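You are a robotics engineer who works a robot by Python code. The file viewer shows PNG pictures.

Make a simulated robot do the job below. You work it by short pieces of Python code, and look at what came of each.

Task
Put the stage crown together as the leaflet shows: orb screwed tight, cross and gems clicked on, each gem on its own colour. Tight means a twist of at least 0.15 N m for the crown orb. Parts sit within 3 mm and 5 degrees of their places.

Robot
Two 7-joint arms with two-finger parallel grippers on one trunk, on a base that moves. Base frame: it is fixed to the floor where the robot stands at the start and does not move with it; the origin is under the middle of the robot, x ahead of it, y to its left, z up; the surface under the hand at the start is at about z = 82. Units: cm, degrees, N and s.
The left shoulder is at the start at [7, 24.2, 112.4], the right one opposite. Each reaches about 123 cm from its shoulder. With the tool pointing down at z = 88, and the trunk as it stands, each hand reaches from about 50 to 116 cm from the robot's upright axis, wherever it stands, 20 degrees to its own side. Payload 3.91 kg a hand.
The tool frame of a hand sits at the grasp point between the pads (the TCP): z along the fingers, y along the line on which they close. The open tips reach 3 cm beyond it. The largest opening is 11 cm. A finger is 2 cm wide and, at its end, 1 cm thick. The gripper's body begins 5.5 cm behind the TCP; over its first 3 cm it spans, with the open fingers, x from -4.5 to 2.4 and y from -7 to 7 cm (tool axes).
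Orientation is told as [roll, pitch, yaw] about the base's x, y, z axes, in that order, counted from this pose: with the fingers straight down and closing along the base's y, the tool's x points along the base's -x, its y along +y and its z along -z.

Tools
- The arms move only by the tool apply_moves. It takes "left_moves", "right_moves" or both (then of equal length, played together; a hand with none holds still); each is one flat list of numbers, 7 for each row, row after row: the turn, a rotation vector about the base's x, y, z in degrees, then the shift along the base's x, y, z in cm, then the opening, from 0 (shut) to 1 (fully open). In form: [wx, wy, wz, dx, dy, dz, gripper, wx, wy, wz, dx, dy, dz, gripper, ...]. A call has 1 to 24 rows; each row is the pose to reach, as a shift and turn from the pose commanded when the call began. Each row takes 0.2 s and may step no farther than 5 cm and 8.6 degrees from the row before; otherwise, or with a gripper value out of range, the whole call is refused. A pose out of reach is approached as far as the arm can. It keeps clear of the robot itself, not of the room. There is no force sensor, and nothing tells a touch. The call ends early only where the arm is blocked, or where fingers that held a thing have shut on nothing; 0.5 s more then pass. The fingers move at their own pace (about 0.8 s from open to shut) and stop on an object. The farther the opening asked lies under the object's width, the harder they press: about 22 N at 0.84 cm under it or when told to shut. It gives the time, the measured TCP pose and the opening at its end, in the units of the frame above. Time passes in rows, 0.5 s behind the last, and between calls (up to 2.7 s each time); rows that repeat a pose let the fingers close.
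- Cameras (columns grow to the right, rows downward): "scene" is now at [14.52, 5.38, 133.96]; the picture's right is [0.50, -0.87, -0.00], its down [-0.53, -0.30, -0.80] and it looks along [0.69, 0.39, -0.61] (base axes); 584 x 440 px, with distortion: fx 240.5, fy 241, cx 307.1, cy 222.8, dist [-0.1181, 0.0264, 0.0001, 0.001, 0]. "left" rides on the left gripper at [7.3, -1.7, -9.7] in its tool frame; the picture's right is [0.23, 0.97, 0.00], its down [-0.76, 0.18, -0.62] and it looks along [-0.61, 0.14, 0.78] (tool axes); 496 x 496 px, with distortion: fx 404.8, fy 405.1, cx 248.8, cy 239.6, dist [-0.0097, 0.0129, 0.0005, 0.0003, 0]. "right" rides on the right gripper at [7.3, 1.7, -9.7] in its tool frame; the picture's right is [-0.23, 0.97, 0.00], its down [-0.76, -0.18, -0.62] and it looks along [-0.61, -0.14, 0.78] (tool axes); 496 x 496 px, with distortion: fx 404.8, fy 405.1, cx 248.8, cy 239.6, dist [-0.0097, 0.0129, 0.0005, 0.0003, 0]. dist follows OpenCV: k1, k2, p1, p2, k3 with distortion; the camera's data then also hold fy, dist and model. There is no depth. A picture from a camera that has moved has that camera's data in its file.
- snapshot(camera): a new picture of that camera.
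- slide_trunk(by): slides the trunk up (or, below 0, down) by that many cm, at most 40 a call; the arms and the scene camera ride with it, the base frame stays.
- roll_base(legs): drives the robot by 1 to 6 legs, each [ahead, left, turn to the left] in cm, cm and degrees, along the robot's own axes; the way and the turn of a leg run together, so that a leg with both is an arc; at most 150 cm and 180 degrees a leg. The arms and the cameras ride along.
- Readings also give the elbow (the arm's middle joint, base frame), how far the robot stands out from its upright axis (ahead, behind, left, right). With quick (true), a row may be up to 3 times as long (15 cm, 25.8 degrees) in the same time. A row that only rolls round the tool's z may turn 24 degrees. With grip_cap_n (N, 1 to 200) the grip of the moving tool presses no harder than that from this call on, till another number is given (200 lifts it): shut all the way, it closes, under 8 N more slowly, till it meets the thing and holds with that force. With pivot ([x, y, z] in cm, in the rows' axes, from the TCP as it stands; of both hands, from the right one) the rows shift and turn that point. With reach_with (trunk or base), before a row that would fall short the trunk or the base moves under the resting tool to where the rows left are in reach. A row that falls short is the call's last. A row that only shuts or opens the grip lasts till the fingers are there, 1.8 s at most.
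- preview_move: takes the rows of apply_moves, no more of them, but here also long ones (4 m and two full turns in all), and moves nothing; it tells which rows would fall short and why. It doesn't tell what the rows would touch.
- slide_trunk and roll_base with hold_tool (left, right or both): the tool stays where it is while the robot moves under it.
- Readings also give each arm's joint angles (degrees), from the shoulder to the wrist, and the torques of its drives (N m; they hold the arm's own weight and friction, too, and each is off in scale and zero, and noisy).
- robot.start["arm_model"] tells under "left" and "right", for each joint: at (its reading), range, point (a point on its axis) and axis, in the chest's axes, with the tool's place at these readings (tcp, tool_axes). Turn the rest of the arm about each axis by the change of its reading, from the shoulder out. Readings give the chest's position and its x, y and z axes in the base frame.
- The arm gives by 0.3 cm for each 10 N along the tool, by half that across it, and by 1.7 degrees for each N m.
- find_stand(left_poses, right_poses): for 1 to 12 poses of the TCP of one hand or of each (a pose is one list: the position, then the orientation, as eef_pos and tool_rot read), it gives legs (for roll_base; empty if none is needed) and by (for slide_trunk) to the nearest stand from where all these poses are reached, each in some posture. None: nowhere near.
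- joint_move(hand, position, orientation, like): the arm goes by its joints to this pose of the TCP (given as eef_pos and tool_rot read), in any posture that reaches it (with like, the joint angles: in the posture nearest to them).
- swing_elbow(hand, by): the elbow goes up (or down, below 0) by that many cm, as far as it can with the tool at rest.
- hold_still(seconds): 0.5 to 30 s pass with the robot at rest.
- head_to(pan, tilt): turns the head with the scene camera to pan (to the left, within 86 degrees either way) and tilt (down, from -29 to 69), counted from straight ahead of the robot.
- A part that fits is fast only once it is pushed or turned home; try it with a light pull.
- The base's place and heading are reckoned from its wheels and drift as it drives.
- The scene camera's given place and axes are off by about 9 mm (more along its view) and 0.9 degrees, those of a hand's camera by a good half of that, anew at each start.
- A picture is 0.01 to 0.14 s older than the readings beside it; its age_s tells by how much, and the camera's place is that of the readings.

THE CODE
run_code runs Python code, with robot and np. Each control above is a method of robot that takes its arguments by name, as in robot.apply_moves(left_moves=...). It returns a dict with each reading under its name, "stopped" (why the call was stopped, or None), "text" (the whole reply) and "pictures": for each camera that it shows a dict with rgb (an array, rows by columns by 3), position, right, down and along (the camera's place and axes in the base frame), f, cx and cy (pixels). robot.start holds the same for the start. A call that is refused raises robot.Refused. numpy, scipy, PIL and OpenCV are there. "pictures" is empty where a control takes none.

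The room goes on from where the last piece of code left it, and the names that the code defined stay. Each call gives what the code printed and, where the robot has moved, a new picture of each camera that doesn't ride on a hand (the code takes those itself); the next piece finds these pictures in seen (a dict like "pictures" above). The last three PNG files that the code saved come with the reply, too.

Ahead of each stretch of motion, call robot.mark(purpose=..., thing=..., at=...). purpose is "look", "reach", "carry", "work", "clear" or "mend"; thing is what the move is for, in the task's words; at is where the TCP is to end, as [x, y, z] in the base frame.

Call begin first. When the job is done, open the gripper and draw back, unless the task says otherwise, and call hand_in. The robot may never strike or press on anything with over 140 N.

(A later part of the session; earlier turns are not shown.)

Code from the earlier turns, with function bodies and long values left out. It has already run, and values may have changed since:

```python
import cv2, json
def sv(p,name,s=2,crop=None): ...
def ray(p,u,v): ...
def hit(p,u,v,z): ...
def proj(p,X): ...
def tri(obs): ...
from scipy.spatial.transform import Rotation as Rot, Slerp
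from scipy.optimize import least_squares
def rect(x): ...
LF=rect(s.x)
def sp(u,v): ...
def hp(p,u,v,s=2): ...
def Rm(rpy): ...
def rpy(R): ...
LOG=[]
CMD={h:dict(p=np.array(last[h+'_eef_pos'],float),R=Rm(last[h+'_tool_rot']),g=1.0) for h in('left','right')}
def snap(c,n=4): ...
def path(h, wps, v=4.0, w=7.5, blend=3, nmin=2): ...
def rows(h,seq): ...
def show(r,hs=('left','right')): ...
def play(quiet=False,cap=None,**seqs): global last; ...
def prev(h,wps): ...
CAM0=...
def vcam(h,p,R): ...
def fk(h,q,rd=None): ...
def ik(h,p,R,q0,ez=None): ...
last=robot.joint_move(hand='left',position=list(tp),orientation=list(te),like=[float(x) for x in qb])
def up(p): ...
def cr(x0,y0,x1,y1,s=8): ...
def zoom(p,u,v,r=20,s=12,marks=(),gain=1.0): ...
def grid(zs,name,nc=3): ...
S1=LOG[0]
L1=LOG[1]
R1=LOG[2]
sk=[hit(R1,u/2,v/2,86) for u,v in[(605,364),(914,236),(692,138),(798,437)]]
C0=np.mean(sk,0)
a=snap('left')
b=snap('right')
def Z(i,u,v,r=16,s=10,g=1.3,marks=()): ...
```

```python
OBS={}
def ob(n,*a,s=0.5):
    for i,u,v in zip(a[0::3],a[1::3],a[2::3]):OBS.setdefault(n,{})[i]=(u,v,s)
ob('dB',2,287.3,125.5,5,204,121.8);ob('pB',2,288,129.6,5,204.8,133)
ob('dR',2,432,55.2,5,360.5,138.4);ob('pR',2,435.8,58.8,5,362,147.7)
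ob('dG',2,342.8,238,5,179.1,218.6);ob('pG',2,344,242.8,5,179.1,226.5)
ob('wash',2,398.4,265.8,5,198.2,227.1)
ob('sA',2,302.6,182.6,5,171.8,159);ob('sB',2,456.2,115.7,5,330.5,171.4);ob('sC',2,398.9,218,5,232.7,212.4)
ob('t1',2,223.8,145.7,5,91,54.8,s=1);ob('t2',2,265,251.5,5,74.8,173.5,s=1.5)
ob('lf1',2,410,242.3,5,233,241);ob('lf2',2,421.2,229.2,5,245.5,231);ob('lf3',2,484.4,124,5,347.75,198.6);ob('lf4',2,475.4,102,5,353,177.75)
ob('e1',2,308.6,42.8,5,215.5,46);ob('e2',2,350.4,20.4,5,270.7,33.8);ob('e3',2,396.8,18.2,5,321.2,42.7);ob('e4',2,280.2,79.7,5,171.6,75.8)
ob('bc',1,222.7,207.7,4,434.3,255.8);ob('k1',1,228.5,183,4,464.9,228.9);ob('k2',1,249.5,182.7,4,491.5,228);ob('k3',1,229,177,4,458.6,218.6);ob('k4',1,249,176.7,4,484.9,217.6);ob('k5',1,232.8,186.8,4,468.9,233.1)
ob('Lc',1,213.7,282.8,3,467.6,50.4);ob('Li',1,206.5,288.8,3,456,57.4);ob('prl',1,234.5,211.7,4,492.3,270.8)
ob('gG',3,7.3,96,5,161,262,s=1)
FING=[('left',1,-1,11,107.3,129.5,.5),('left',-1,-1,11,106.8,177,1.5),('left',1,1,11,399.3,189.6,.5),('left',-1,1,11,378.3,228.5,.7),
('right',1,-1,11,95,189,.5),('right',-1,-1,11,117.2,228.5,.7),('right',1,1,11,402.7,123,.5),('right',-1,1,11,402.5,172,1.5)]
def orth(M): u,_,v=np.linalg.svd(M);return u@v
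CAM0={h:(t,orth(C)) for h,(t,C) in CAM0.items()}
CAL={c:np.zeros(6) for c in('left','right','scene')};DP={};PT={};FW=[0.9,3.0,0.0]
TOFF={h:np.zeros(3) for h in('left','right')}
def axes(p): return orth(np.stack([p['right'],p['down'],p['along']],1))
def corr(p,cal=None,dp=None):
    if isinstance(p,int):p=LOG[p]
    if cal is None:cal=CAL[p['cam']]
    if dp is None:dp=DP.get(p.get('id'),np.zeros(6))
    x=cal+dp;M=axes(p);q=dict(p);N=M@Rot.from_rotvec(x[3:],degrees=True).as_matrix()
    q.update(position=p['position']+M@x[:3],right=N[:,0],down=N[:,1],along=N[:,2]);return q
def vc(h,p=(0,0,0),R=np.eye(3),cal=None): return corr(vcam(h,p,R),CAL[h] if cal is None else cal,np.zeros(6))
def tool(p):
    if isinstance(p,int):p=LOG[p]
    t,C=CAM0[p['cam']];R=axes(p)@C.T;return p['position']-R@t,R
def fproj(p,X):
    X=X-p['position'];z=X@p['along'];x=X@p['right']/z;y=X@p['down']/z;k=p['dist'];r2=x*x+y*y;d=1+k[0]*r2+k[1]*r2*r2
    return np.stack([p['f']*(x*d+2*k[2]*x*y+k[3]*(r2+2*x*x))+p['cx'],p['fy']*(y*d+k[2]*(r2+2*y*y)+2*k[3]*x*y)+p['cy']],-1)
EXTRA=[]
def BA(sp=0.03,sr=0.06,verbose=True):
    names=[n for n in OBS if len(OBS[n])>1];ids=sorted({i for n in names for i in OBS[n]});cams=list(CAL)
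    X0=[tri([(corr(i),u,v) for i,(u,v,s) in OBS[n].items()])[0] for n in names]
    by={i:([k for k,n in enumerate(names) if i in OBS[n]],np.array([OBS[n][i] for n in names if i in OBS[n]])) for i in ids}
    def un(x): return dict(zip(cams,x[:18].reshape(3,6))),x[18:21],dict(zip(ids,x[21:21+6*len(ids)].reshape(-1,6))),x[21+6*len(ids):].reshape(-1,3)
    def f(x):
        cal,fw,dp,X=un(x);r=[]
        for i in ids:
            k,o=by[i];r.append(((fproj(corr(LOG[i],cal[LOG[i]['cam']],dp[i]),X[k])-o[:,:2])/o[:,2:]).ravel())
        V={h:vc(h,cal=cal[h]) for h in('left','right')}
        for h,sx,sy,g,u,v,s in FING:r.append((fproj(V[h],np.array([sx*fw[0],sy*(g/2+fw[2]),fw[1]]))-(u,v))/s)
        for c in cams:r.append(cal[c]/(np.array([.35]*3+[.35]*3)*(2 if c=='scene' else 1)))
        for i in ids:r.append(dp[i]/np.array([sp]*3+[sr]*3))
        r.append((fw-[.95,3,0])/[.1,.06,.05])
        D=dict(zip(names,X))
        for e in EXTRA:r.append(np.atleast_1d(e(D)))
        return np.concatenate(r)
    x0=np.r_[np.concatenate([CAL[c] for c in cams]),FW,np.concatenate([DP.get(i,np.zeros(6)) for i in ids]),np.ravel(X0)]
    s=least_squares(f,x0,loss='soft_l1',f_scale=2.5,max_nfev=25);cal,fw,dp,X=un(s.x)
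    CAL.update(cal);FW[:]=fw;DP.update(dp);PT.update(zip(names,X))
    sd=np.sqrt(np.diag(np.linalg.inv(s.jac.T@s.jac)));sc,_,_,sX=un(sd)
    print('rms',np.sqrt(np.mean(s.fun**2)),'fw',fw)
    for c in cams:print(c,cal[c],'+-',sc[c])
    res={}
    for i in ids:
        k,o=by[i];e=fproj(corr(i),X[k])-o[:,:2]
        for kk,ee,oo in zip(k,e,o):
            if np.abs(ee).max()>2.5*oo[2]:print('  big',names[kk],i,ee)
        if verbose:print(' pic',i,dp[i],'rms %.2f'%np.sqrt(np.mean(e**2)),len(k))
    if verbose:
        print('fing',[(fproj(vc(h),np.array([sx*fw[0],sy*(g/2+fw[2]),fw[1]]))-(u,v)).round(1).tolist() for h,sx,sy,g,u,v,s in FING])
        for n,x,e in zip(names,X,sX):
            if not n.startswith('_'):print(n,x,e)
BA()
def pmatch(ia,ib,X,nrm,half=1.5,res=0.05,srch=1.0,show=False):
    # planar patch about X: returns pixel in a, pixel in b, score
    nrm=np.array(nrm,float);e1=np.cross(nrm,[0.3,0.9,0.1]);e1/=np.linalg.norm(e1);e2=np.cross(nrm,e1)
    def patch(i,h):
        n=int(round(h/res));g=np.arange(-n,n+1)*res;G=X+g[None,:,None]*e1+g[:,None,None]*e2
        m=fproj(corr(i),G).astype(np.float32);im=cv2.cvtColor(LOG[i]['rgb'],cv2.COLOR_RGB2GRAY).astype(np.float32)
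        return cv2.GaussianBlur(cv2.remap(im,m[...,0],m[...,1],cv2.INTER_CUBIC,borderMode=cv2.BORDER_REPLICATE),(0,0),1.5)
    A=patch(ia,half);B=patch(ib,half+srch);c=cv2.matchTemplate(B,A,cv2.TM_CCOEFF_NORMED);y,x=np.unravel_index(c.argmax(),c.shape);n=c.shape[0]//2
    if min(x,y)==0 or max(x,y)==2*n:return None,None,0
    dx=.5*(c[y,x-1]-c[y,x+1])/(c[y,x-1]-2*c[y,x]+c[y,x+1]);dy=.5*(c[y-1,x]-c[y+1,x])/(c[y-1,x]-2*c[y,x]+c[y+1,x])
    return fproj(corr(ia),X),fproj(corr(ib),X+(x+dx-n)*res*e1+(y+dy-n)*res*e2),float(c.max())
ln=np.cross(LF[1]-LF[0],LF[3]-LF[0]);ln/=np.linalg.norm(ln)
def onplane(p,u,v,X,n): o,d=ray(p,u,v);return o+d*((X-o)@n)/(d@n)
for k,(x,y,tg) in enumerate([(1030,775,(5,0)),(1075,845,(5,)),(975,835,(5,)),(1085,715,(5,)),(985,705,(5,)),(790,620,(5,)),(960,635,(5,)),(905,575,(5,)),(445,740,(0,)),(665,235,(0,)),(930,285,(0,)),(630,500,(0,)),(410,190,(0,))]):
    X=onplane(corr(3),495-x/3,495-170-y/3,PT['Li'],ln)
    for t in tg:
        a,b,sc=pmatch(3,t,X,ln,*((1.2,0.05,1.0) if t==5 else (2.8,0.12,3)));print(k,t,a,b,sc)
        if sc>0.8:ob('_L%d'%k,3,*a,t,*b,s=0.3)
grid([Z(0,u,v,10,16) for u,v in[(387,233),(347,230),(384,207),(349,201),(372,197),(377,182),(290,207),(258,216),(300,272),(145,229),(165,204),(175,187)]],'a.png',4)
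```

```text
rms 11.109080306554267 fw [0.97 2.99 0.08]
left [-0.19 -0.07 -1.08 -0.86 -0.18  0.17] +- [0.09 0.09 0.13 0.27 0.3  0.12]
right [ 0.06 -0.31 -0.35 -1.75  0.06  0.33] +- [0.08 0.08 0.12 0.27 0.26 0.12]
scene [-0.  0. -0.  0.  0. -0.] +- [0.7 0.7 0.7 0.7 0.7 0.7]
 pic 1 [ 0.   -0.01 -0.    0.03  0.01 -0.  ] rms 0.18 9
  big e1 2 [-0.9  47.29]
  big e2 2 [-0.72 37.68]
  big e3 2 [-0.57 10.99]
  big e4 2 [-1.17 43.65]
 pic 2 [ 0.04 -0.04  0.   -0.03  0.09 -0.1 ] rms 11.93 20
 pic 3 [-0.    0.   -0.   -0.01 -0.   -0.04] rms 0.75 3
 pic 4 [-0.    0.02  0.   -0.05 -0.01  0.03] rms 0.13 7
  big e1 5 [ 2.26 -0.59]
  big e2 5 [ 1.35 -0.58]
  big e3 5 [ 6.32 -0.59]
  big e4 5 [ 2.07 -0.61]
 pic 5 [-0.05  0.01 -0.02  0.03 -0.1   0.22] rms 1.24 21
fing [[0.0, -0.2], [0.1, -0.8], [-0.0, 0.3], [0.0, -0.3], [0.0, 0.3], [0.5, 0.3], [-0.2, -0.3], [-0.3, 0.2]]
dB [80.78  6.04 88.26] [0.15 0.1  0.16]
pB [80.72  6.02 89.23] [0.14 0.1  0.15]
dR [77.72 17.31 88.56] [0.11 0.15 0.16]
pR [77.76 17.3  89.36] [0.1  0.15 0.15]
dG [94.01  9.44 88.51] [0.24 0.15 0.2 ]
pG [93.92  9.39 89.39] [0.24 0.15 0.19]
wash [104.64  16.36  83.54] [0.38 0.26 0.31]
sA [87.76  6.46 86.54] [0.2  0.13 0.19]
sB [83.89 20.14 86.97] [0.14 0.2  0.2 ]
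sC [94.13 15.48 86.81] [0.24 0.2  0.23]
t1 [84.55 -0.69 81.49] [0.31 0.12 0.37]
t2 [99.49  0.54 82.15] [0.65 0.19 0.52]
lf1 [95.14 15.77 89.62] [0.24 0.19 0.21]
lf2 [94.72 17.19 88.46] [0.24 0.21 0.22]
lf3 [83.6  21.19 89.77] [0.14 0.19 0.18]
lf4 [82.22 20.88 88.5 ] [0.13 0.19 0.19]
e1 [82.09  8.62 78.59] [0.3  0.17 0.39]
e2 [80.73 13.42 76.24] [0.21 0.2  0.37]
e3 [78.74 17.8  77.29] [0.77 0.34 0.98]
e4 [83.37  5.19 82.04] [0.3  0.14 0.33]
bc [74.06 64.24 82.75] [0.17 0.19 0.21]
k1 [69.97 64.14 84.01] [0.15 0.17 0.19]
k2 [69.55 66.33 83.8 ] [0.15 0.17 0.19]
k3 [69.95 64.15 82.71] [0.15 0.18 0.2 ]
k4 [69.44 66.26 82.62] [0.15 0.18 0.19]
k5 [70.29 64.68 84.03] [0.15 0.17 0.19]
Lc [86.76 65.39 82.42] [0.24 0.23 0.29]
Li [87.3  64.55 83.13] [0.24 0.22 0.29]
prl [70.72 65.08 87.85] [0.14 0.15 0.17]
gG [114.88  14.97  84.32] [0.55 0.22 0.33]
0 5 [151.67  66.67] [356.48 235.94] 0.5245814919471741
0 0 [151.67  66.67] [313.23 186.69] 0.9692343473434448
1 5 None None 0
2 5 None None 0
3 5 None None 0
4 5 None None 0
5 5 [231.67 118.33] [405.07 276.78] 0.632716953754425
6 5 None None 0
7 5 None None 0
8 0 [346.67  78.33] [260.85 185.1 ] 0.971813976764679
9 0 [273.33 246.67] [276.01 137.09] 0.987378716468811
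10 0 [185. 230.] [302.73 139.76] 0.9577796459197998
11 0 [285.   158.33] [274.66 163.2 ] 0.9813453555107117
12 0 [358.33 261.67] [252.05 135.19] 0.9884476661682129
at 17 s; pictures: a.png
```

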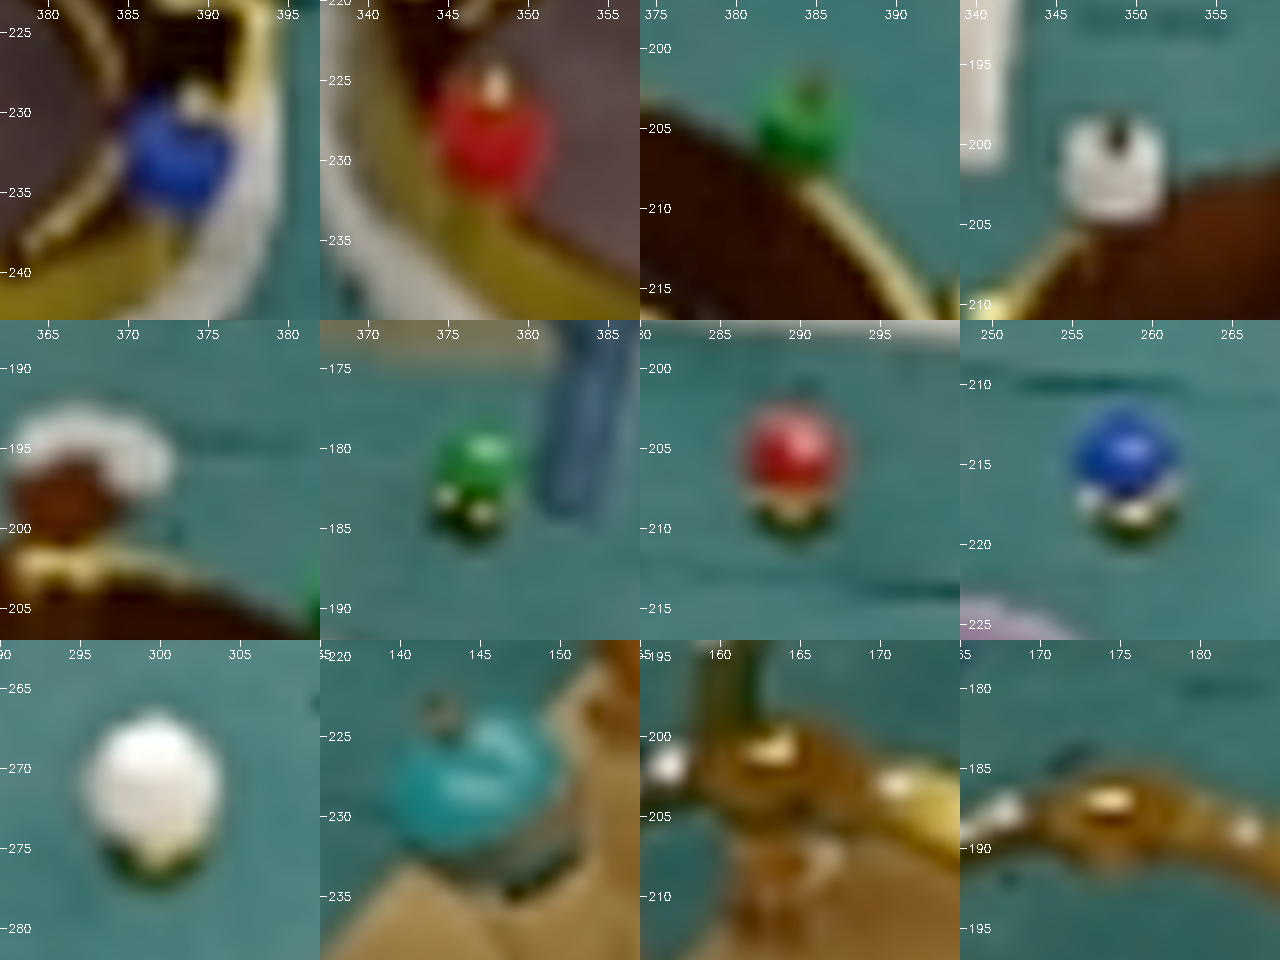

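```python
for n in('e1','e2','e3','e4'):OBS.pop(n)
ob('e1',2,308.6,42.8,5,270.7,33.8);ob('e2',2,350.4,20.4,5,321.2,42.7);ob('e4',2,280.2,79.7,5,215.5,46)
ob('dB',0,388.4,231.4);ob('dR',0,347.9,227.6);ob('dG',0,384.3,203.8);ob('dW',0,348.7,200.5,5,293.7,223);ob('wash',0,367.9,195.4);ob('gG',0,376.8,180.9)
ob('gR',0,289.6,205.1);ob('gB',0,258.4,214.4);ob('gB',4,244.6,256.5,s=1);ob('gW',0,299.5,271)
ob('h1',0,163.4,201.4,1,341.2,173.4);ob('h2',0,174.6,187.4,1,333.2,246.8);ob('knob',0,238,224.7,4,233.6,142.4)
def level(ns,s=0.03): return lambda D:(lambda z:(z-z.mean())/s)(np.array([D[n][2] for n in ns]))
EXTRA[:]=[level(['dB','dR','dG','dW']),level(['pB','pR','pG']),level(['sA','sB','sC']),level(['t1','t2']),level(['bc','k3','k4']),level(['k1','k2','k5']),level(['lf1','lf3']),level(['lf2','lf4']),
 lambda D:(D['dB']+D['dW']-D['dR']-D['dG'])[:2]/.03,lambda D:(D['sA']+D['sB']-D['dR']-D['dG'])[:2]/.05]
BA(verbose=False)
ln=np.linalg.svd(np.array([PT[n] for n in PT if n.startswith('_L')]+[PT['Li']])-PT['_L11'])[2][2];print(ln)
for k,(x,y) in enumerate([(1030,775),(1075,845),(975,835),(1085,715),(985,705),(790,620),(960,635),(905,575)]):
    X=onplane(corr(3),495-x/3,495-170-y/3,PT['_L0'],ln)
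    a,b,sc=pmatch(3,5,X,ln,1.3,0.05,2.0);print(k,a,b,sc)
    if sc>0.85:ob('_L%d'%k,3,*a,5,*b,s=0.3)
BA()
```

```text
rms 0.4127877800069819 fw [0.96 2.98 0.03]
left [-0.27  0.01 -0.92 -0.49  0.11  0.24] +- [0.08 0.07 0.1  0.21 0.26 0.11]
right [ 0.05 -0.01 -0.17 -0.53  0.08  0.09] +- [0.06 0.06 0.1  0.15 0.19 0.1 ]
scene [ 1.21 -0.5  -0.43 -0.22  0.31  0.42] +- [0.41 0.4  0.28 0.29 0.29 0.18]
[-0.84 -0.23  0.49]
0 [151.67  66.67] [355.7  246.24] 0.9804571270942688
1 [136.67  43.33] [344.89 230.07] 0.9983528256416321
2 [170.    46.67] [368.58 230.74] 0.9978285431861877
3 [133.33  86.67] [342.51 262.33] 0.9989395141601562
4 [166.67  90.  ] [366.45 262.14] 0.9977349042892456
5 [231.67 118.33] [410.22 276.94] 0.9416384696960449
6 [175.   113.33] [372.42 278.44] 0.941667377948761
7 [193.33 133.33] [385.18 290.82] 0.9022771716117859
rms 0.40143512871319115 fw [0.96 2.98 0.04]
left [-0.25  0.03 -0.94 -0.44  0.06  0.21] +- [0.07 0.07 0.1  0.19 0.24 0.11]
right [ 0.06 -0.01 -0.18 -0.55  0.06  0.12] +- [0.05 0.05 0.1  0.13 0.18 0.09]
scene [ 1.15 -0.55 -0.43 -0.25  0.34  0.4 ] +- [0.41 0.4  0.28 0.29 0.28 0.16]
 pic 0 [ 0. -0. -0. -0.  0.  0.] rms 0.19 16
 pic 1 [ 0.    0.   -0.   -0.02  0.01 -0.  ] rms 0.22 11
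 pic 2 [ 0.01  0.    0.01 -0.01  0.03 -0.02] rms 0.26 19
 pic 3 [-0.   -0.01 -0.01  0.04  0.01 -0.03] rms 0.13 16
 pic 4 [-0.    0.01 -0.   -0.02 -0.    0.01] rms 0.22 9
 pic 5 [-0.   -0.   -0.01 -0.   -0.02  0.03] rms 0.21 29
fing [[0.1, -0.2], [-0.1, -1.0], [-0.2, 0.5], [0.1, -0.2], [0.0, -0.0], [-0.0, 0.4], [-0.1, -0.2], [-0.0, 0.4]]
dB [80.45  5.99 88.22] [0.09 0.07 0.11]
pB [80.45  5.99 89.1 ] [0.09 0.07 0.11]
dR [77.51 17.34 88.22] [0.08 0.11 0.11]
pR [77.54 17.3  89.08] [0.08 0.11 0.11]
dG [93.56  9.4  88.22] [0.15 0.1  0.11]
pG [93.47  9.36 89.09] [0.16 0.1  0.11]
wash [104.14  16.35  82.94] [0.29 0.18 0.22]
sA [87.34  6.43 86.39] [0.12 0.08 0.12]
sB [83.75 20.29 86.38] [0.1  0.13 0.12]
sC [93.75 15.46 86.38] [0.16 0.13 0.12]
t1 [83.93 -0.75 81.78] [0.21 0.09 0.27]
t2 [99.04  0.57 81.78] [0.37 0.16 0.27]
lf1 [94.77 15.75 89.18] [0.17 0.13 0.13]
lf2 [94.43 17.21 87.94] [0.17 0.14 0.13]
lf3 [83.51 21.36 89.18] [0.11 0.14 0.13]
lf4 [82.09 21.02 87.94] [0.1  0.14 0.13]
bc [74.   64.35 82.49] [0.14 0.15 0.17]
k1 [69.93 64.26 83.76] [0.12 0.14 0.16]
k2 [69.4  66.35 83.75] [0.12 0.15 0.16]
k3 [69.88 64.25 82.49] [0.12 0.14 0.17]
k4 [69.33 66.33 82.48] [0.12 0.15 0.17]
k5 [70.25 64.81 83.77] [0.12 0.14 0.16]
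Lc [86.68 65.52 82.11] [0.21 0.19 0.27]
Li [87.23 64.68 82.82] [0.21 0.19 0.27]
prl [70.68 65.17 87.66] [0.12 0.13 0.16]
gG [114.78  15.11  83.72] [0.43 0.17 0.26]
e1 [75.78  8.92 83.62] [0.09 0.09 0.16]
e2 [74.89 12.45 83.58] [0.08 0.1  0.16]
e4 [78.19  6.09 83.59] [0.1  0.08 0.17]
dW [90.62 20.75 88.23] [0.14 0.15 0.11]
gB [76.96 47.89 83.59] [0.41 0.17 0.48]
h1 [61.67 72.06 92.67] [0.2  0.18 0.41]
h2 [68.37 73.78 93.49] [0.27 0.2  0.38]
knob [63.17 44.35 91.58] [0.19 0.06 0.38]
at 17 s; pictures: none, as the robot has not moved
```

```python
def circ(c,r,n=48): a=np.linspace(0,2*np.pi,n,endpoint=False);return np.array(c)+r*np.stack([np.cos(a),np.sin(a),0*a],1)
def H(i,u,v,z): return hit(corr(i),u,v,z)
def PJ(i,X): return fproj(corr(i),np.array(X,float))
for z in(91,91.3,91.6,91.9):
    k=H(4,233.6,142.4,z);r=np.linalg.norm(H(4,252.8,139,z-.3)-H(4,214.4,139,z-.3))/2
    print(k,r,[PJ(1,circ(k-[0,0,d],r))[:,0].max().round(1) for d in(.3,1.6,2,2.4)],[PJ(4,circ(k-[0,0,d],r))[:,1].min().round(1) for d in(1.6,2,2.4)])
BC=np.array([85.54,13.37,0])
print(tool(4)[0],rpy(tool(4)[1]),tool(5)[0],rpy(tool(5)[1]))
grid([Z(1,10,100,20,16),Z(2,370,130,80,4,marks=PJ(2,np.r_[circ(BC+[0,0,83.4],5.6),circ(BC+[0,0,83.4],5.9)])),Z(5,254,130,80,4,marks=PJ(5,np.r_[circ(BC+[0,0,83.4],5.6),circ(BC+[0,0,83.4],5.9)])),Z(1,60,75,80,4,marks=PJ(1,circ([63.17,44.35,81.75],5.5)))],'a.png',2)
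```

```text
[63.45 44.38 91.  ] 0.9467379455966594 [np.float64(-0.1), np.float64(7.8), np.float64(10.1), np.float64(12.3)] [np.float64(111.0), np.float64(108.0), np.float64(105.2)]
[63.31 44.36 91.3 ] 0.931499225449872 [np.float64(-2.8), np.float64(5.3), np.float64(7.6), np.float64(9.9)] [np.float64(110.8), np.float64(107.8), np.float64(104.9)]
[63.17 44.34 91.6 ] 0.9162605053030856 [np.float64(-5.5), np.float64(2.7), np.float64(5.1), np.float64(7.5)] [np.float64(110.6), np.float64(107.5), np.float64(104.6)]
[63.03 44.32 91.9 ] 0.9010217851562983 [np.float64(-8.3), np.float64(0.1), np.float64(2.6), np.float64(5.0)] [np.float64(110.4), np.float64(107.3), np.float64(104.3)]
[62.6  45.2  98.87] [-0.2   0.02 -0.06] [ 71.26   2.41 101.06] [ -0.18 -27.14  42.25]
at 17 s; pictures: a.png
```

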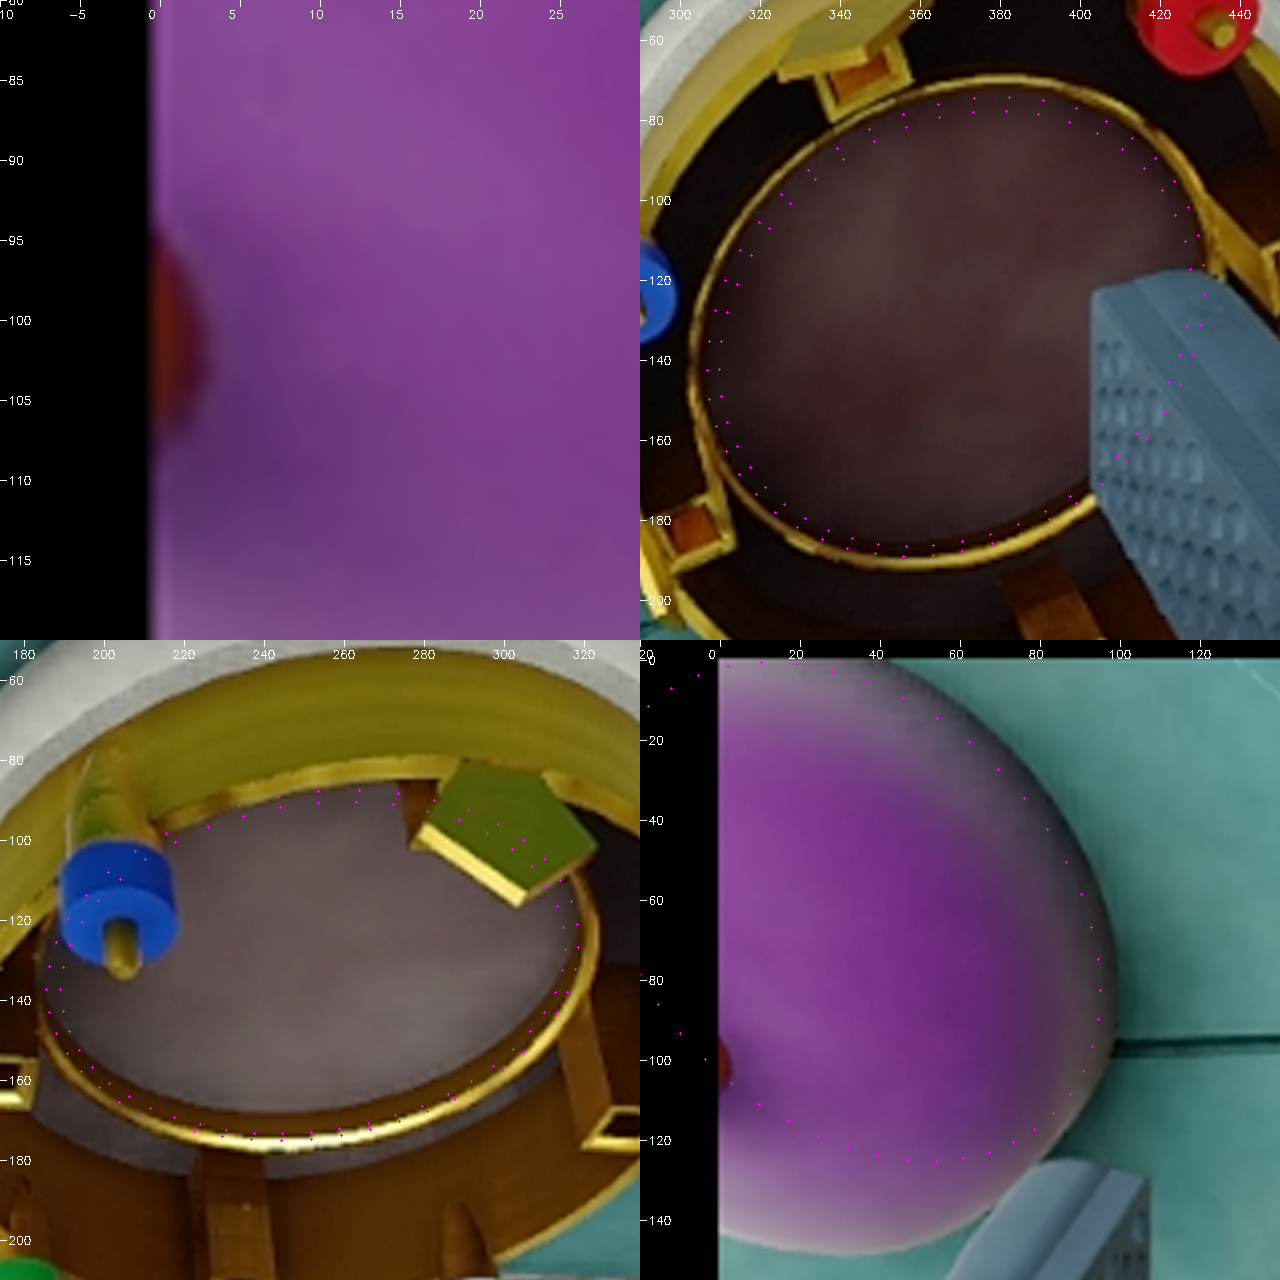

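```python
def err(i):
    h=LOG[i]['cam'];p,R=tool(i);return p-LOG[i]['cmd'][h]['p']
def hold(seq,g,n=1): return seq+[(seq[-1][0],seq[-1][1],g)]*n
def now(h): c=CMD[h];return [(c['p'],c['R'],c['g'])]
for z in(82,82.2,82.4,82.6):print(z,np.linalg.norm((H(5,245,168,z)-BC)[:2]),np.linalg.norm((H(2,358,186.5,z)-BC)[:2]))
g=np.array([63.05,44.33,93.15])-err(4)
robot.mark(purpose='reach',thing='velvet cap',at=list(g))
play(left=hold(path('left',[(g,None,0.3)],v=2.5),0))
a=snap('left');print(tool(a)[0],rpy(tool(a)[1]));sv(a,'l.png')
```

```text
82 6.688593289028876 6.479846534272969
82.2 6.398772490777093 6.352697944763675
82.4 6.109272583840412 6.226035006100712
82.6 5.820141452822054 6.0998879716835654
6 rows
left t 19.1 pos [62.95, 44.47, 93.18] rot [-0.2, 0.1, 0.0] gap 1.72 | cmd [62.95 44.43 93.28] [0. 0. 0.] 
   q [81.7, 60.1, -79.8, 126.2, 88.2, -94.6, 49.8] tau [32.51, 2.88, 20.13, 0.19, 0.02, 0.0, -0.44] elbow [27.32, 79.65, 108.48]
pic 7 left
[62.99 44.34 93.13] [-0.16  0.11 -0.06]
at 19 s; pictures: scene, l.png
```

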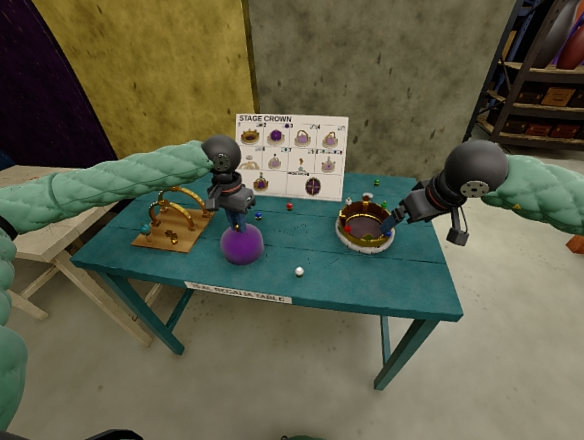

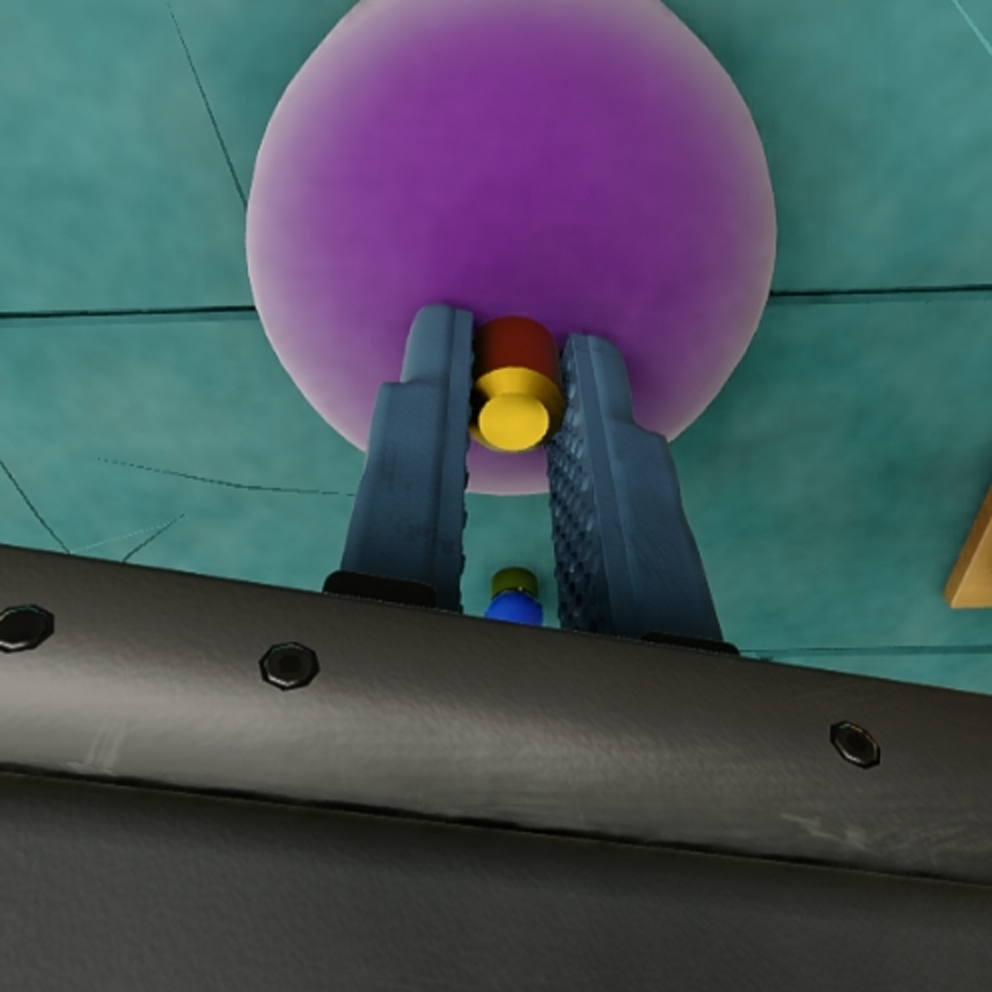

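```python
ob('knob',7,256.6,211.0);ob('bc',7,475.3,303.5,s=1)
print(tri([(corr(i),u,v) for i,(u,v,s) in OBS['knob'].items() if i>0]))
e=err(7);print(e)
t=BC+[0,0,98.6]-e
robot.mark(purpose='carry',thing='velvet cap',at=list(BC+[0,0,93.7]))
c=CMD['left']['p']
sq=path('left',[(c+[0,0,4],None,None),((72,33,103.5),Rm((0,0,-18)),None),(t+[0,0,5],Rm((0,0,-40)),None),(t,None,None)],v=[3,4,4,2.5])
print(np.array([s[0] for s in sq]))
play(left=sq)
a=snap('left');b=snap('right');print(tool(a)[0],rpy(tool(a)[1]),tool(b)[0]);sv(a,'l.png');sv(b,'r.png')
```

```text
(array([62.89, 44.32, 92.17]), [0.02, 0.02])
[ 0.04 -0.1  -0.15]
[[ 62.95  44.43  93.73]
 [ 63.08  44.27  95.02]
 [ 63.83  43.32  96.79]
 [ 65.29  41.48  98.75]
 [ 67.37  38.84 100.32]
 [ 69.57  36.06 101.78]
 [ 71.76  33.17 102.84]
 [ 73.94  30.16 103.43]
 [ 76.08  27.1  103.57]
 [ 78.26  23.94 103.61]
 [ 80.45  20.78 103.65]
 [ 82.61  17.65 103.67]
 [ 84.27  15.25 103.13]
 [ 85.23  13.85 101.81]
 [ 85.5   13.47 100.26]
 [ 85.5   13.47  99.12]
 [ 85.5   13.47  98.75]]
17 rows
left t 23.5 pos [85.41, 13.5, 98.64] rot [0.2, 0.0, -39.7] gap 1.71 | cmd [85.5  13.47 98.75] [  0.   0. -40.] 
   q [87.9, 18.0, -81.1, 96.0, 88.1, -98.2, 22.1] tau [48.59, -0.73, 22.62, -0.87, 0.01, -0.07, -0.54] elbow [57.7, 55.29, 111.22]
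pic 8 left
pic 9 right
[85.43 13.51 98.71] [  0.14  -0.05 -39.79] [ 71.31   2.19 101.1 ]
at 23 s; pictures: scene, l.png, r.png
```

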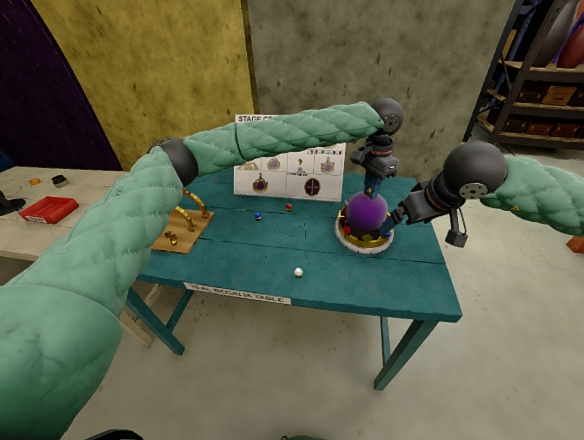

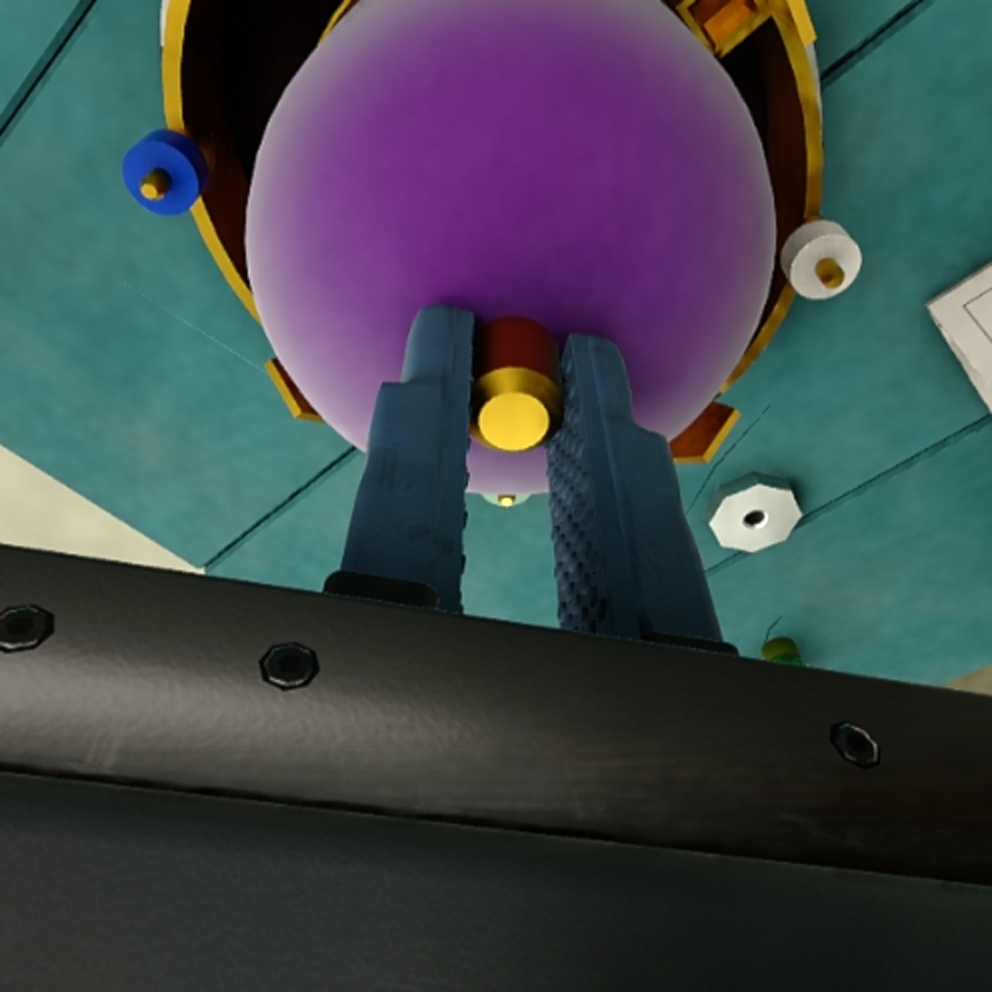

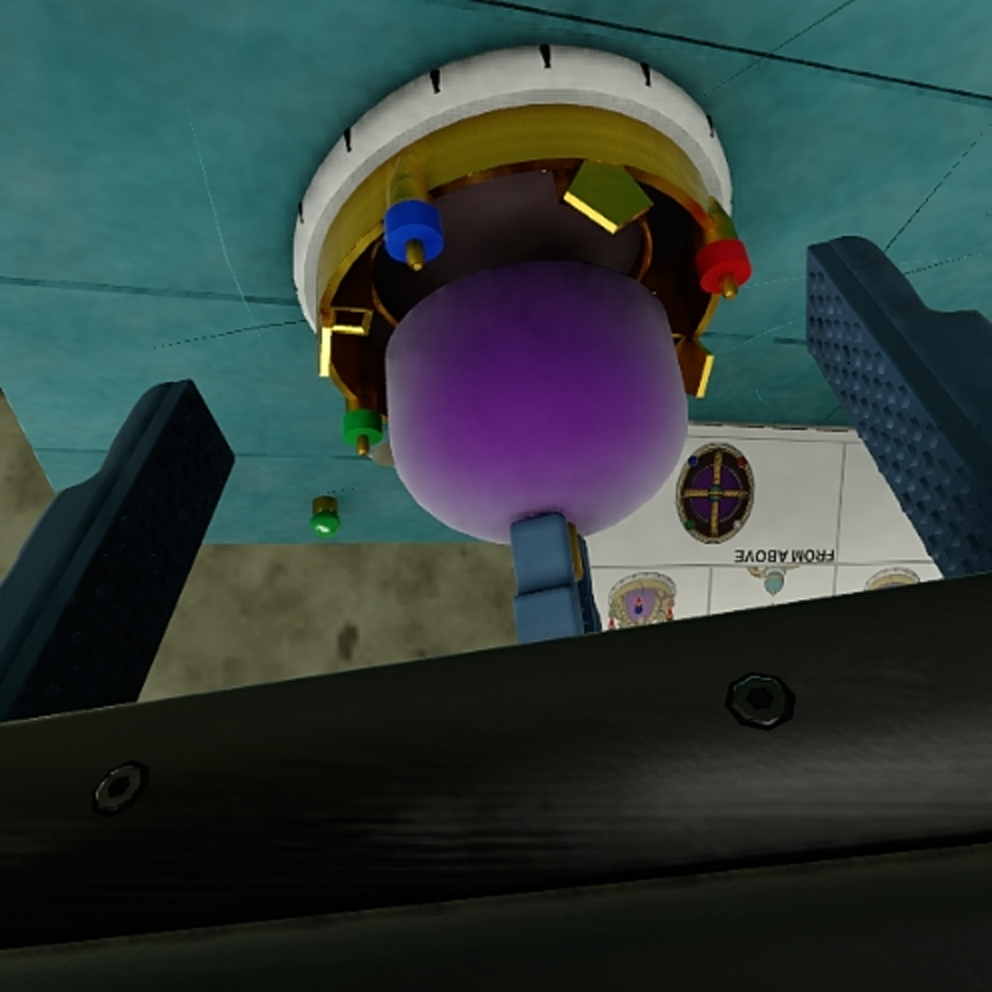

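```python
def track(ia,ib,names=None,r=6,sr=6,thr=0.9,quiet=False):
    out=[]
    for n in list(names or OBS):
        if ia not in OBS[n] or n not in PT:continue
        u,v,s=OBS[n][ia];pa=corr(ia);pb=corr(ib);X=PT[n]
        nr=(pa['position']-X)/np.linalg.norm(pa['position']-X)+(pb['position']-X)/np.linalg.norm(pb['position']-X)
        q=[fproj(pb,onplane(pa,u+du,v+dv,X,nr)) for du,dv in((0,0),(1,0),(0,1))];J=np.stack([q[1]-q[0],q[2]-q[0]],1)
        if not(3<q[0][0]<492 and 3<q[0][1]<492):continue
        def pt(i,c,J,h):
            g=np.arange(-h*4,h*4+1)/4;m=(c+g[None,:,None]*J[:,0]+g[:,None,None]*J[:,1]).astype(np.float32)
            return cv2.remap(LOG[i]['rgb'].astype(np.float32),m[...,0],m[...,1],cv2.INTER_CUBIC,borderMode=cv2.BORDER_REPLICATE)
        c=cv2.matchTemplate(pt(ib,q[0],J,r+sr),pt(ia,np.array([u,v]),np.eye(2),r),cv2.TM_CCOEFF_NORMED);y,x=np.unravel_index(c.argmax(),c.shape)
        if c.max()>thr and 0<min(x,y) and max(x,y)<8*sr:
            dx=.5*(c[y,x-1]-c[y,x+1])/(c[y,x-1]-2*c[y,x]+c[y,x+1]);dy=.5*(c[y-1,x]-c[y+1,x])/(c[y-1,x]-2*c[y,x]+c[y+1,x])
            d=J@np.array([x+dx-4*sr,y+dy-4*sr])/4;ob(n,ib,*(q[0]+d),s=s);out.append((n,d.round(1).tolist()))
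    if not quiet:print(out)
track(5,9)
ns=['dB','dW','pG','wash','sB','lf1','lf2','t1']
grid([Z(8,*PJ(8,PT[n]),20,8,marks=PJ(8,list(PT.values()))) for n in ns],'a.png',4)
print({n:PJ(8,PT[n]).round(1) for n in ns})
```

```text
[('dB', [-0.5, -0.3]), ('dR', [-0.5, -0.3]), ('pR', [-0.4, 0.0]), ('dG', [-0.8, 0.1]), ('pG', [-0.9, 0.2]), ('sA', [-0.1, -0.0]), ('t2', [-0.8, -0.2]), ('lf3', [-0.6, 0.1]), ('lf4', [-0.6, 0.1]), ('gG', [-0.9, 0.0]), ('e1', [-0.5, -0.2]), ('e2', [-0.5, -0.2]), ('e4', [-0.4, -0.3]), ('_L1', [-0.7, 0.3]), ('_L2', [-0.7, -0.0]), ('_L3', [-0.7, 0.0]), ('_L4', [-0.6, -0.0]), ('_L7', [-0.6, 0.2])]
{'dB': array([77.3, 89. ]), 'dW': array([412.1, 133.5]), 'pG': array([250.3, 250.1]), 'wash': array([376.4, 259.8]), 'sB': array([359.8,   4.5]), 'lf1': array([351.2, 229.8]), 'lf2': array([367.8, 205.8]), 't1': array([ 67.2, 144.2])}
at 23 s; pictures: a.png
```

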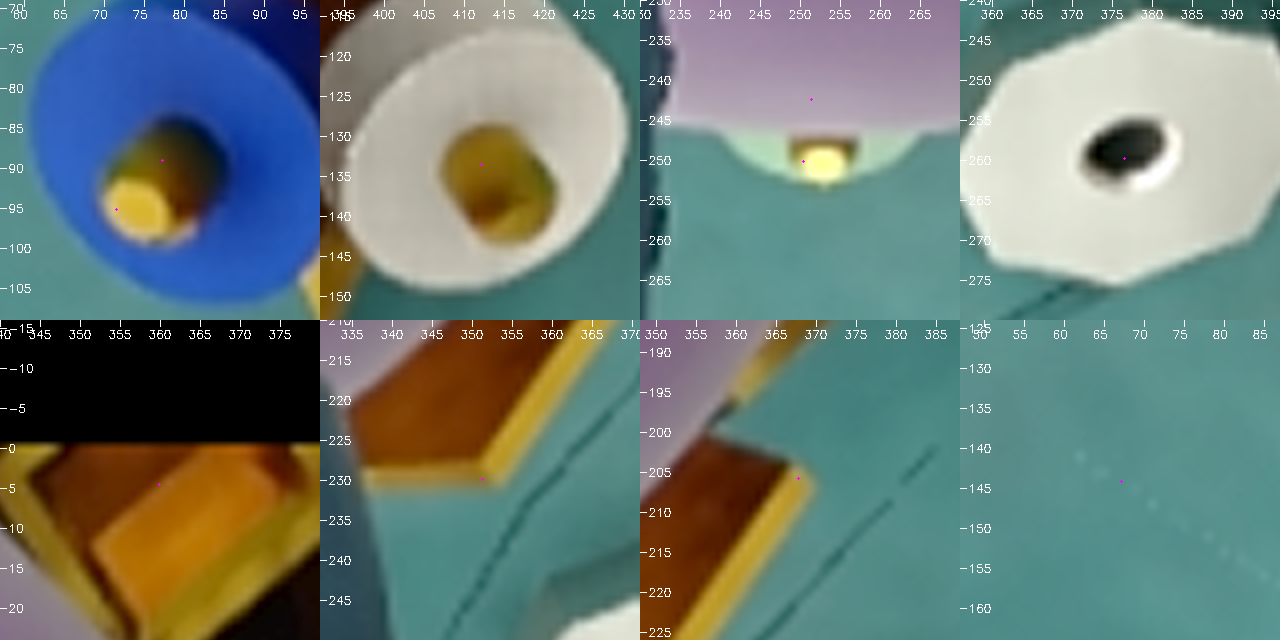

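```python
ob('dB',8,79.5,87.8,s=.8);ob('pB',8,74,94.9);ob('dW',8,412.8,132.9);ob('pG',8,253,250.6);ob('wash',8,377.4,259.1);ob('lf1',8,352.5,229.3);ob('lf2',8,368.5,205.3)
BA(sp=0.04,sr=0.07)
BC=np.mean([PT[n] for n in('dB','dR','dG','dW')],0)*[1,1,0];print(BC)
def ctool(i):
    p=corr(i);h=p['cam'];v=vc(h);R=axes(p)@axes(v).T;return p['position']-R@v['position'],R
p7,R7=ctool(7);p8,R8=ctool(8);print(p7,p8)
kt=R7.T@(PT['knob']-p7);print('knob in tool',kt)
bt=R7.T@(np.r_[PT['knob'][:2],81.85]-p7);cb=p8+R8@bt;print('cap bottom',cb)
grid([Z(9,268,190,90,7,marks=PJ(9,np.r_[circ(cb,5.8),[p8+R8@[x,y,3] for x in(-.96,.96) for y in(-.9,.9)]]))],'a.png',1)
grid([Z(8,472,152,20,8),Z(8,232,160,20,8),Z(8,290,172,20,8)],'b.png',3)
```

```text
rms 0.39908625950729687 fw [0.96 2.98 0.03]
left [-0.28  0.02 -0.91 -0.46  0.15  0.24] +- [0.06 0.06 0.09 0.16 0.21 0.09]
right [ 0.04 -0.01 -0.16 -0.53  0.12  0.15] +- [0.04 0.05 0.09 0.11 0.12 0.08]
scene [ 1.01 -0.75 -0.51 -0.38  0.38  0.49] +- [0.38 0.36 0.23 0.26 0.27 0.15]
 pic 0 [ 0. -0. -0. -0.  0.  0.] rms 0.20 16
 pic 1 [ 0.    0.01  0.   -0.03  0.01 -0.  ] rms 0.22 11
 pic 2 [ 0.02  0.01  0.01 -0.02  0.05 -0.02] rms 0.32 19
 pic 3 [ 0.   -0.02 -0.01  0.04  0.01 -0.03] rms 0.13 16
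 pic 4 [ 0.01  0.02 -0.01 -0.03  0.02  0.01] rms 0.21 9
 pic 5 [ 0.   -0.02 -0.02 -0.   -0.06  0.05] rms 0.18 29
 pic 7 [-0.01 -0.01  0.    0.   -0.03  0.01] rms 0.39 2
 pic 8 [-0.01  0.02 -0.   -0.02 -0.01 -0.  ] rms 0.21 7
 pic 9 [0.   0.   0.01 0.02 0.04 0.  ] rms 0.14 18
fing [[0.1, -0.2], [-0.1, -0.9], [-0.2, 0.4], [0.1, -0.3], [0.0, 0.0], [-0.1, 0.5], [-0.1, -0.2], [-0.1, 0.4]]
dB [80.51  6.04 88.12] [0.06 0.04 0.08]
pB [80.54  6.04 88.99] [0.06 0.04 0.08]
dR [77.56 17.41 88.13] [0.06 0.06 0.08]
pR [77.61 17.39 88.96] [0.06 0.07 0.08]
dG [93.65  9.44 88.13] [0.09 0.06 0.08]
pG [93.68  9.44 88.97] [0.09 0.05 0.08]
wash [104.3   16.44  82.81] [0.2  0.09 0.18]
sA [87.4   6.47 86.31] [0.08 0.05 0.09]
sB [83.81 20.36 86.3 ] [0.07 0.07 0.09]
sC [93.84 15.53 86.3 ] [0.11 0.08 0.1 ]
t1 [84.   -0.73 81.65] [0.18 0.08 0.24]
t2 [99.18  0.63 81.66] [0.33 0.11 0.24]
lf1 [94.85 15.82 89.11] [0.1  0.06 0.1 ]
lf2 [94.49 17.26 87.88] [0.1  0.07 0.1 ]
lf3 [83.57 21.44 89.12] [0.08 0.09 0.1 ]
lf4 [82.14 21.1  87.88] [0.08 0.09 0.1 ]
bc [73.98 64.4  82.53] [0.12 0.14 0.16]
k1 [69.92 64.3  83.79] [0.11 0.13 0.16]
k2 [69.39 66.39 83.78] [0.11 0.14 0.16]
k3 [69.87 64.3  82.52] [0.11 0.13 0.16]
k4 [69.32 66.37 82.52] [0.11 0.14 0.16]
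k5 [70.24 64.85 83.8 ] [0.11 0.13 0.16]
Lc [86.67 65.58 82.11] [0.21 0.18 0.27]
Li [87.22 64.74 82.81] [0.21 0.17 0.26]
prl [70.67 65.2  87.69] [0.11 0.12 0.15]
gG [114.93  15.14  83.61] [0.36 0.14 0.21]
e1 [75.84  8.97 83.51] [0.07 0.06 0.12]
e2 [74.93 12.52 83.48] [0.07 0.07 0.12]
e4 [78.25  6.13 83.47] [0.08 0.06 0.13]
dW [90.69 20.81 88.14] [0.08 0.07 0.09]
gB [76.87 47.92 83.69] [0.4  0.16 0.45]
h1 [61.59 72.02 92.85] [0.19 0.18 0.37]
h2 [68.28 73.74 93.63] [0.27 0.2  0.36]
knob [63.03 44.35 91.92] [0.14 0.05 0.25]
[85.6  13.42  0.  ]
[62.99 44.32 93.12] [85.44 13.5  98.73]
knob in tool [-0.04  0.04  1.2 ]
cap bottom [85.55 13.52 87.46]
at 23 s; pictures: a.png, b.png
```

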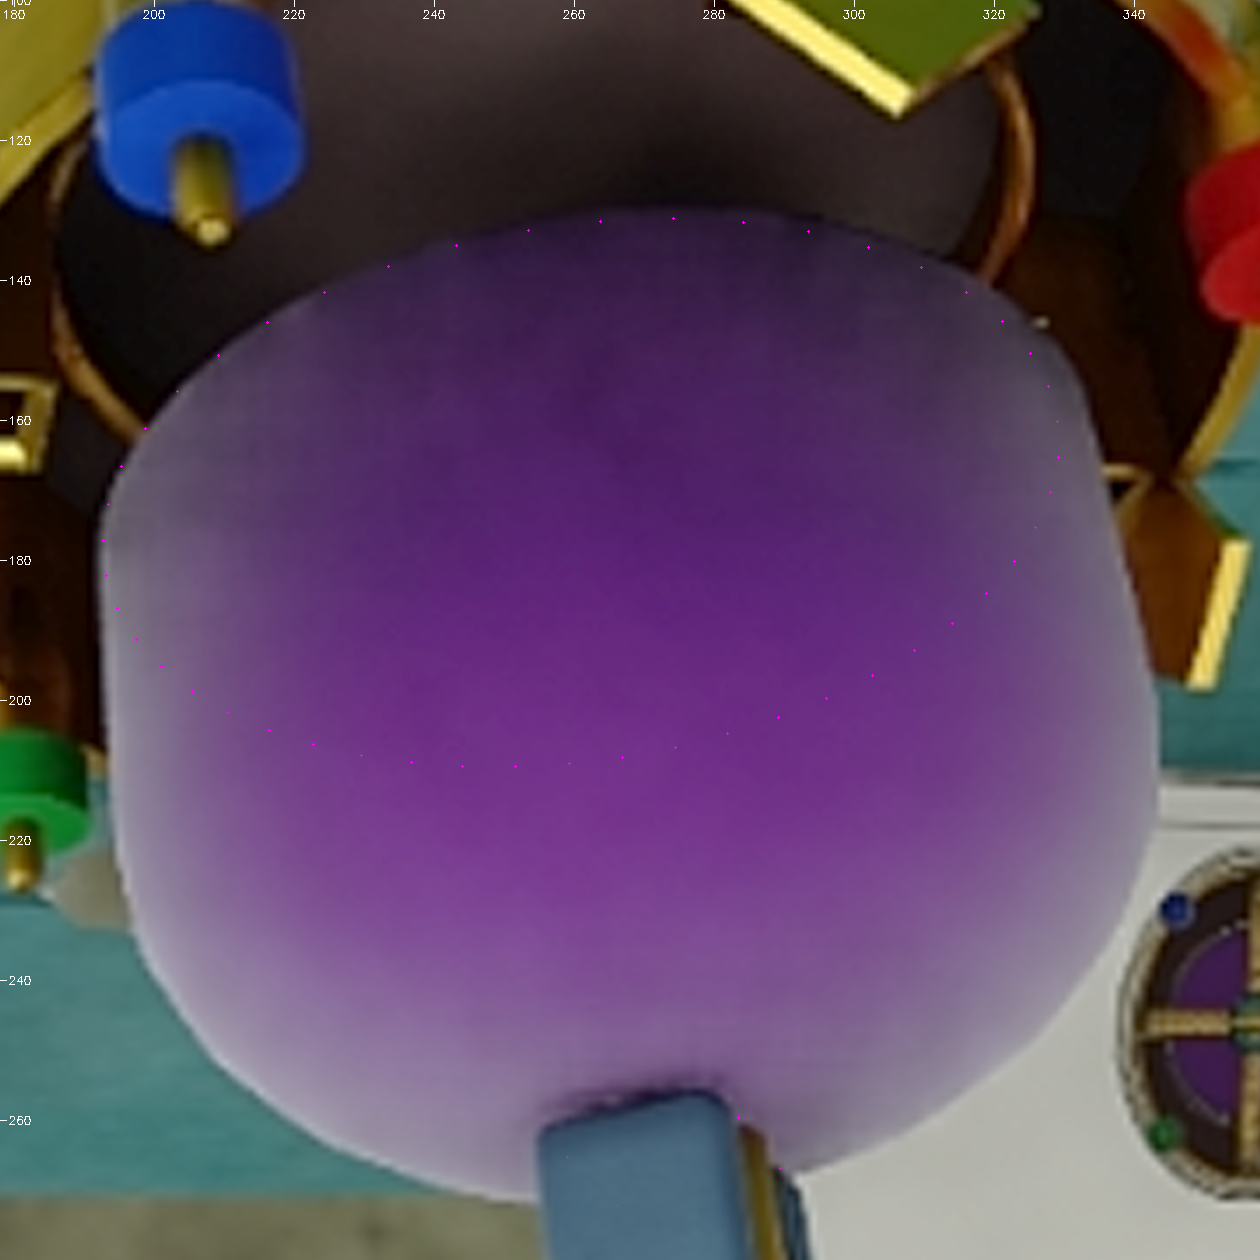

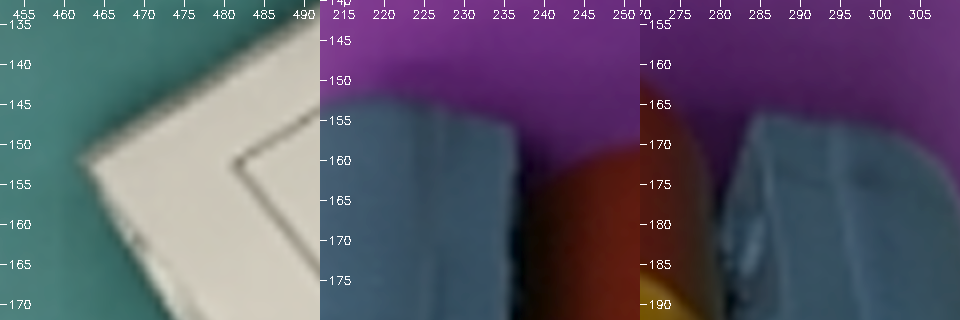

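```python
ob('Lr',3,62.8,19.7,8,481.2,152.3)
c=CMD['left']['p']+[0.09,-0.16,0]
robot.mark(purpose='carry',thing='velvet cap',at=list(c-[0,0,5.22]))
play(left=path('left',[(c-[0,0,1],None,None),(c-[0,0,4],None,None),(c-[0,0,5.22],None,None)],v=[1.5,1.5,.7],blend=2))
a=snap('left');b=snap('right');print(tool(a)[0],rpy(tool(a)[1]));sv(a,'l.png');sv(b,'r.png')
```

```text
7 rows
left t 25.2 pos [85.67, 13.4, 93.7] rot [0.2, 0.0, -39.7] gap 1.71 | cmd [85.59 13.31 93.53] [  0.   0. -40.] 
   q [85.4, 18.0, -83.2, 95.9, 85.5, -95.6, 21.8] tau [48.27, -0.25, 21.45, 1.83, 0.23, -0.1, -0.31] elbow [57.62, 55.25, 108.84]
pic 10 left
pic 11 right
[85.78 13.43 93.52] [  0.23  -0.04 -39.86]
at 25 s; pictures: scene, l.png, r.png
```

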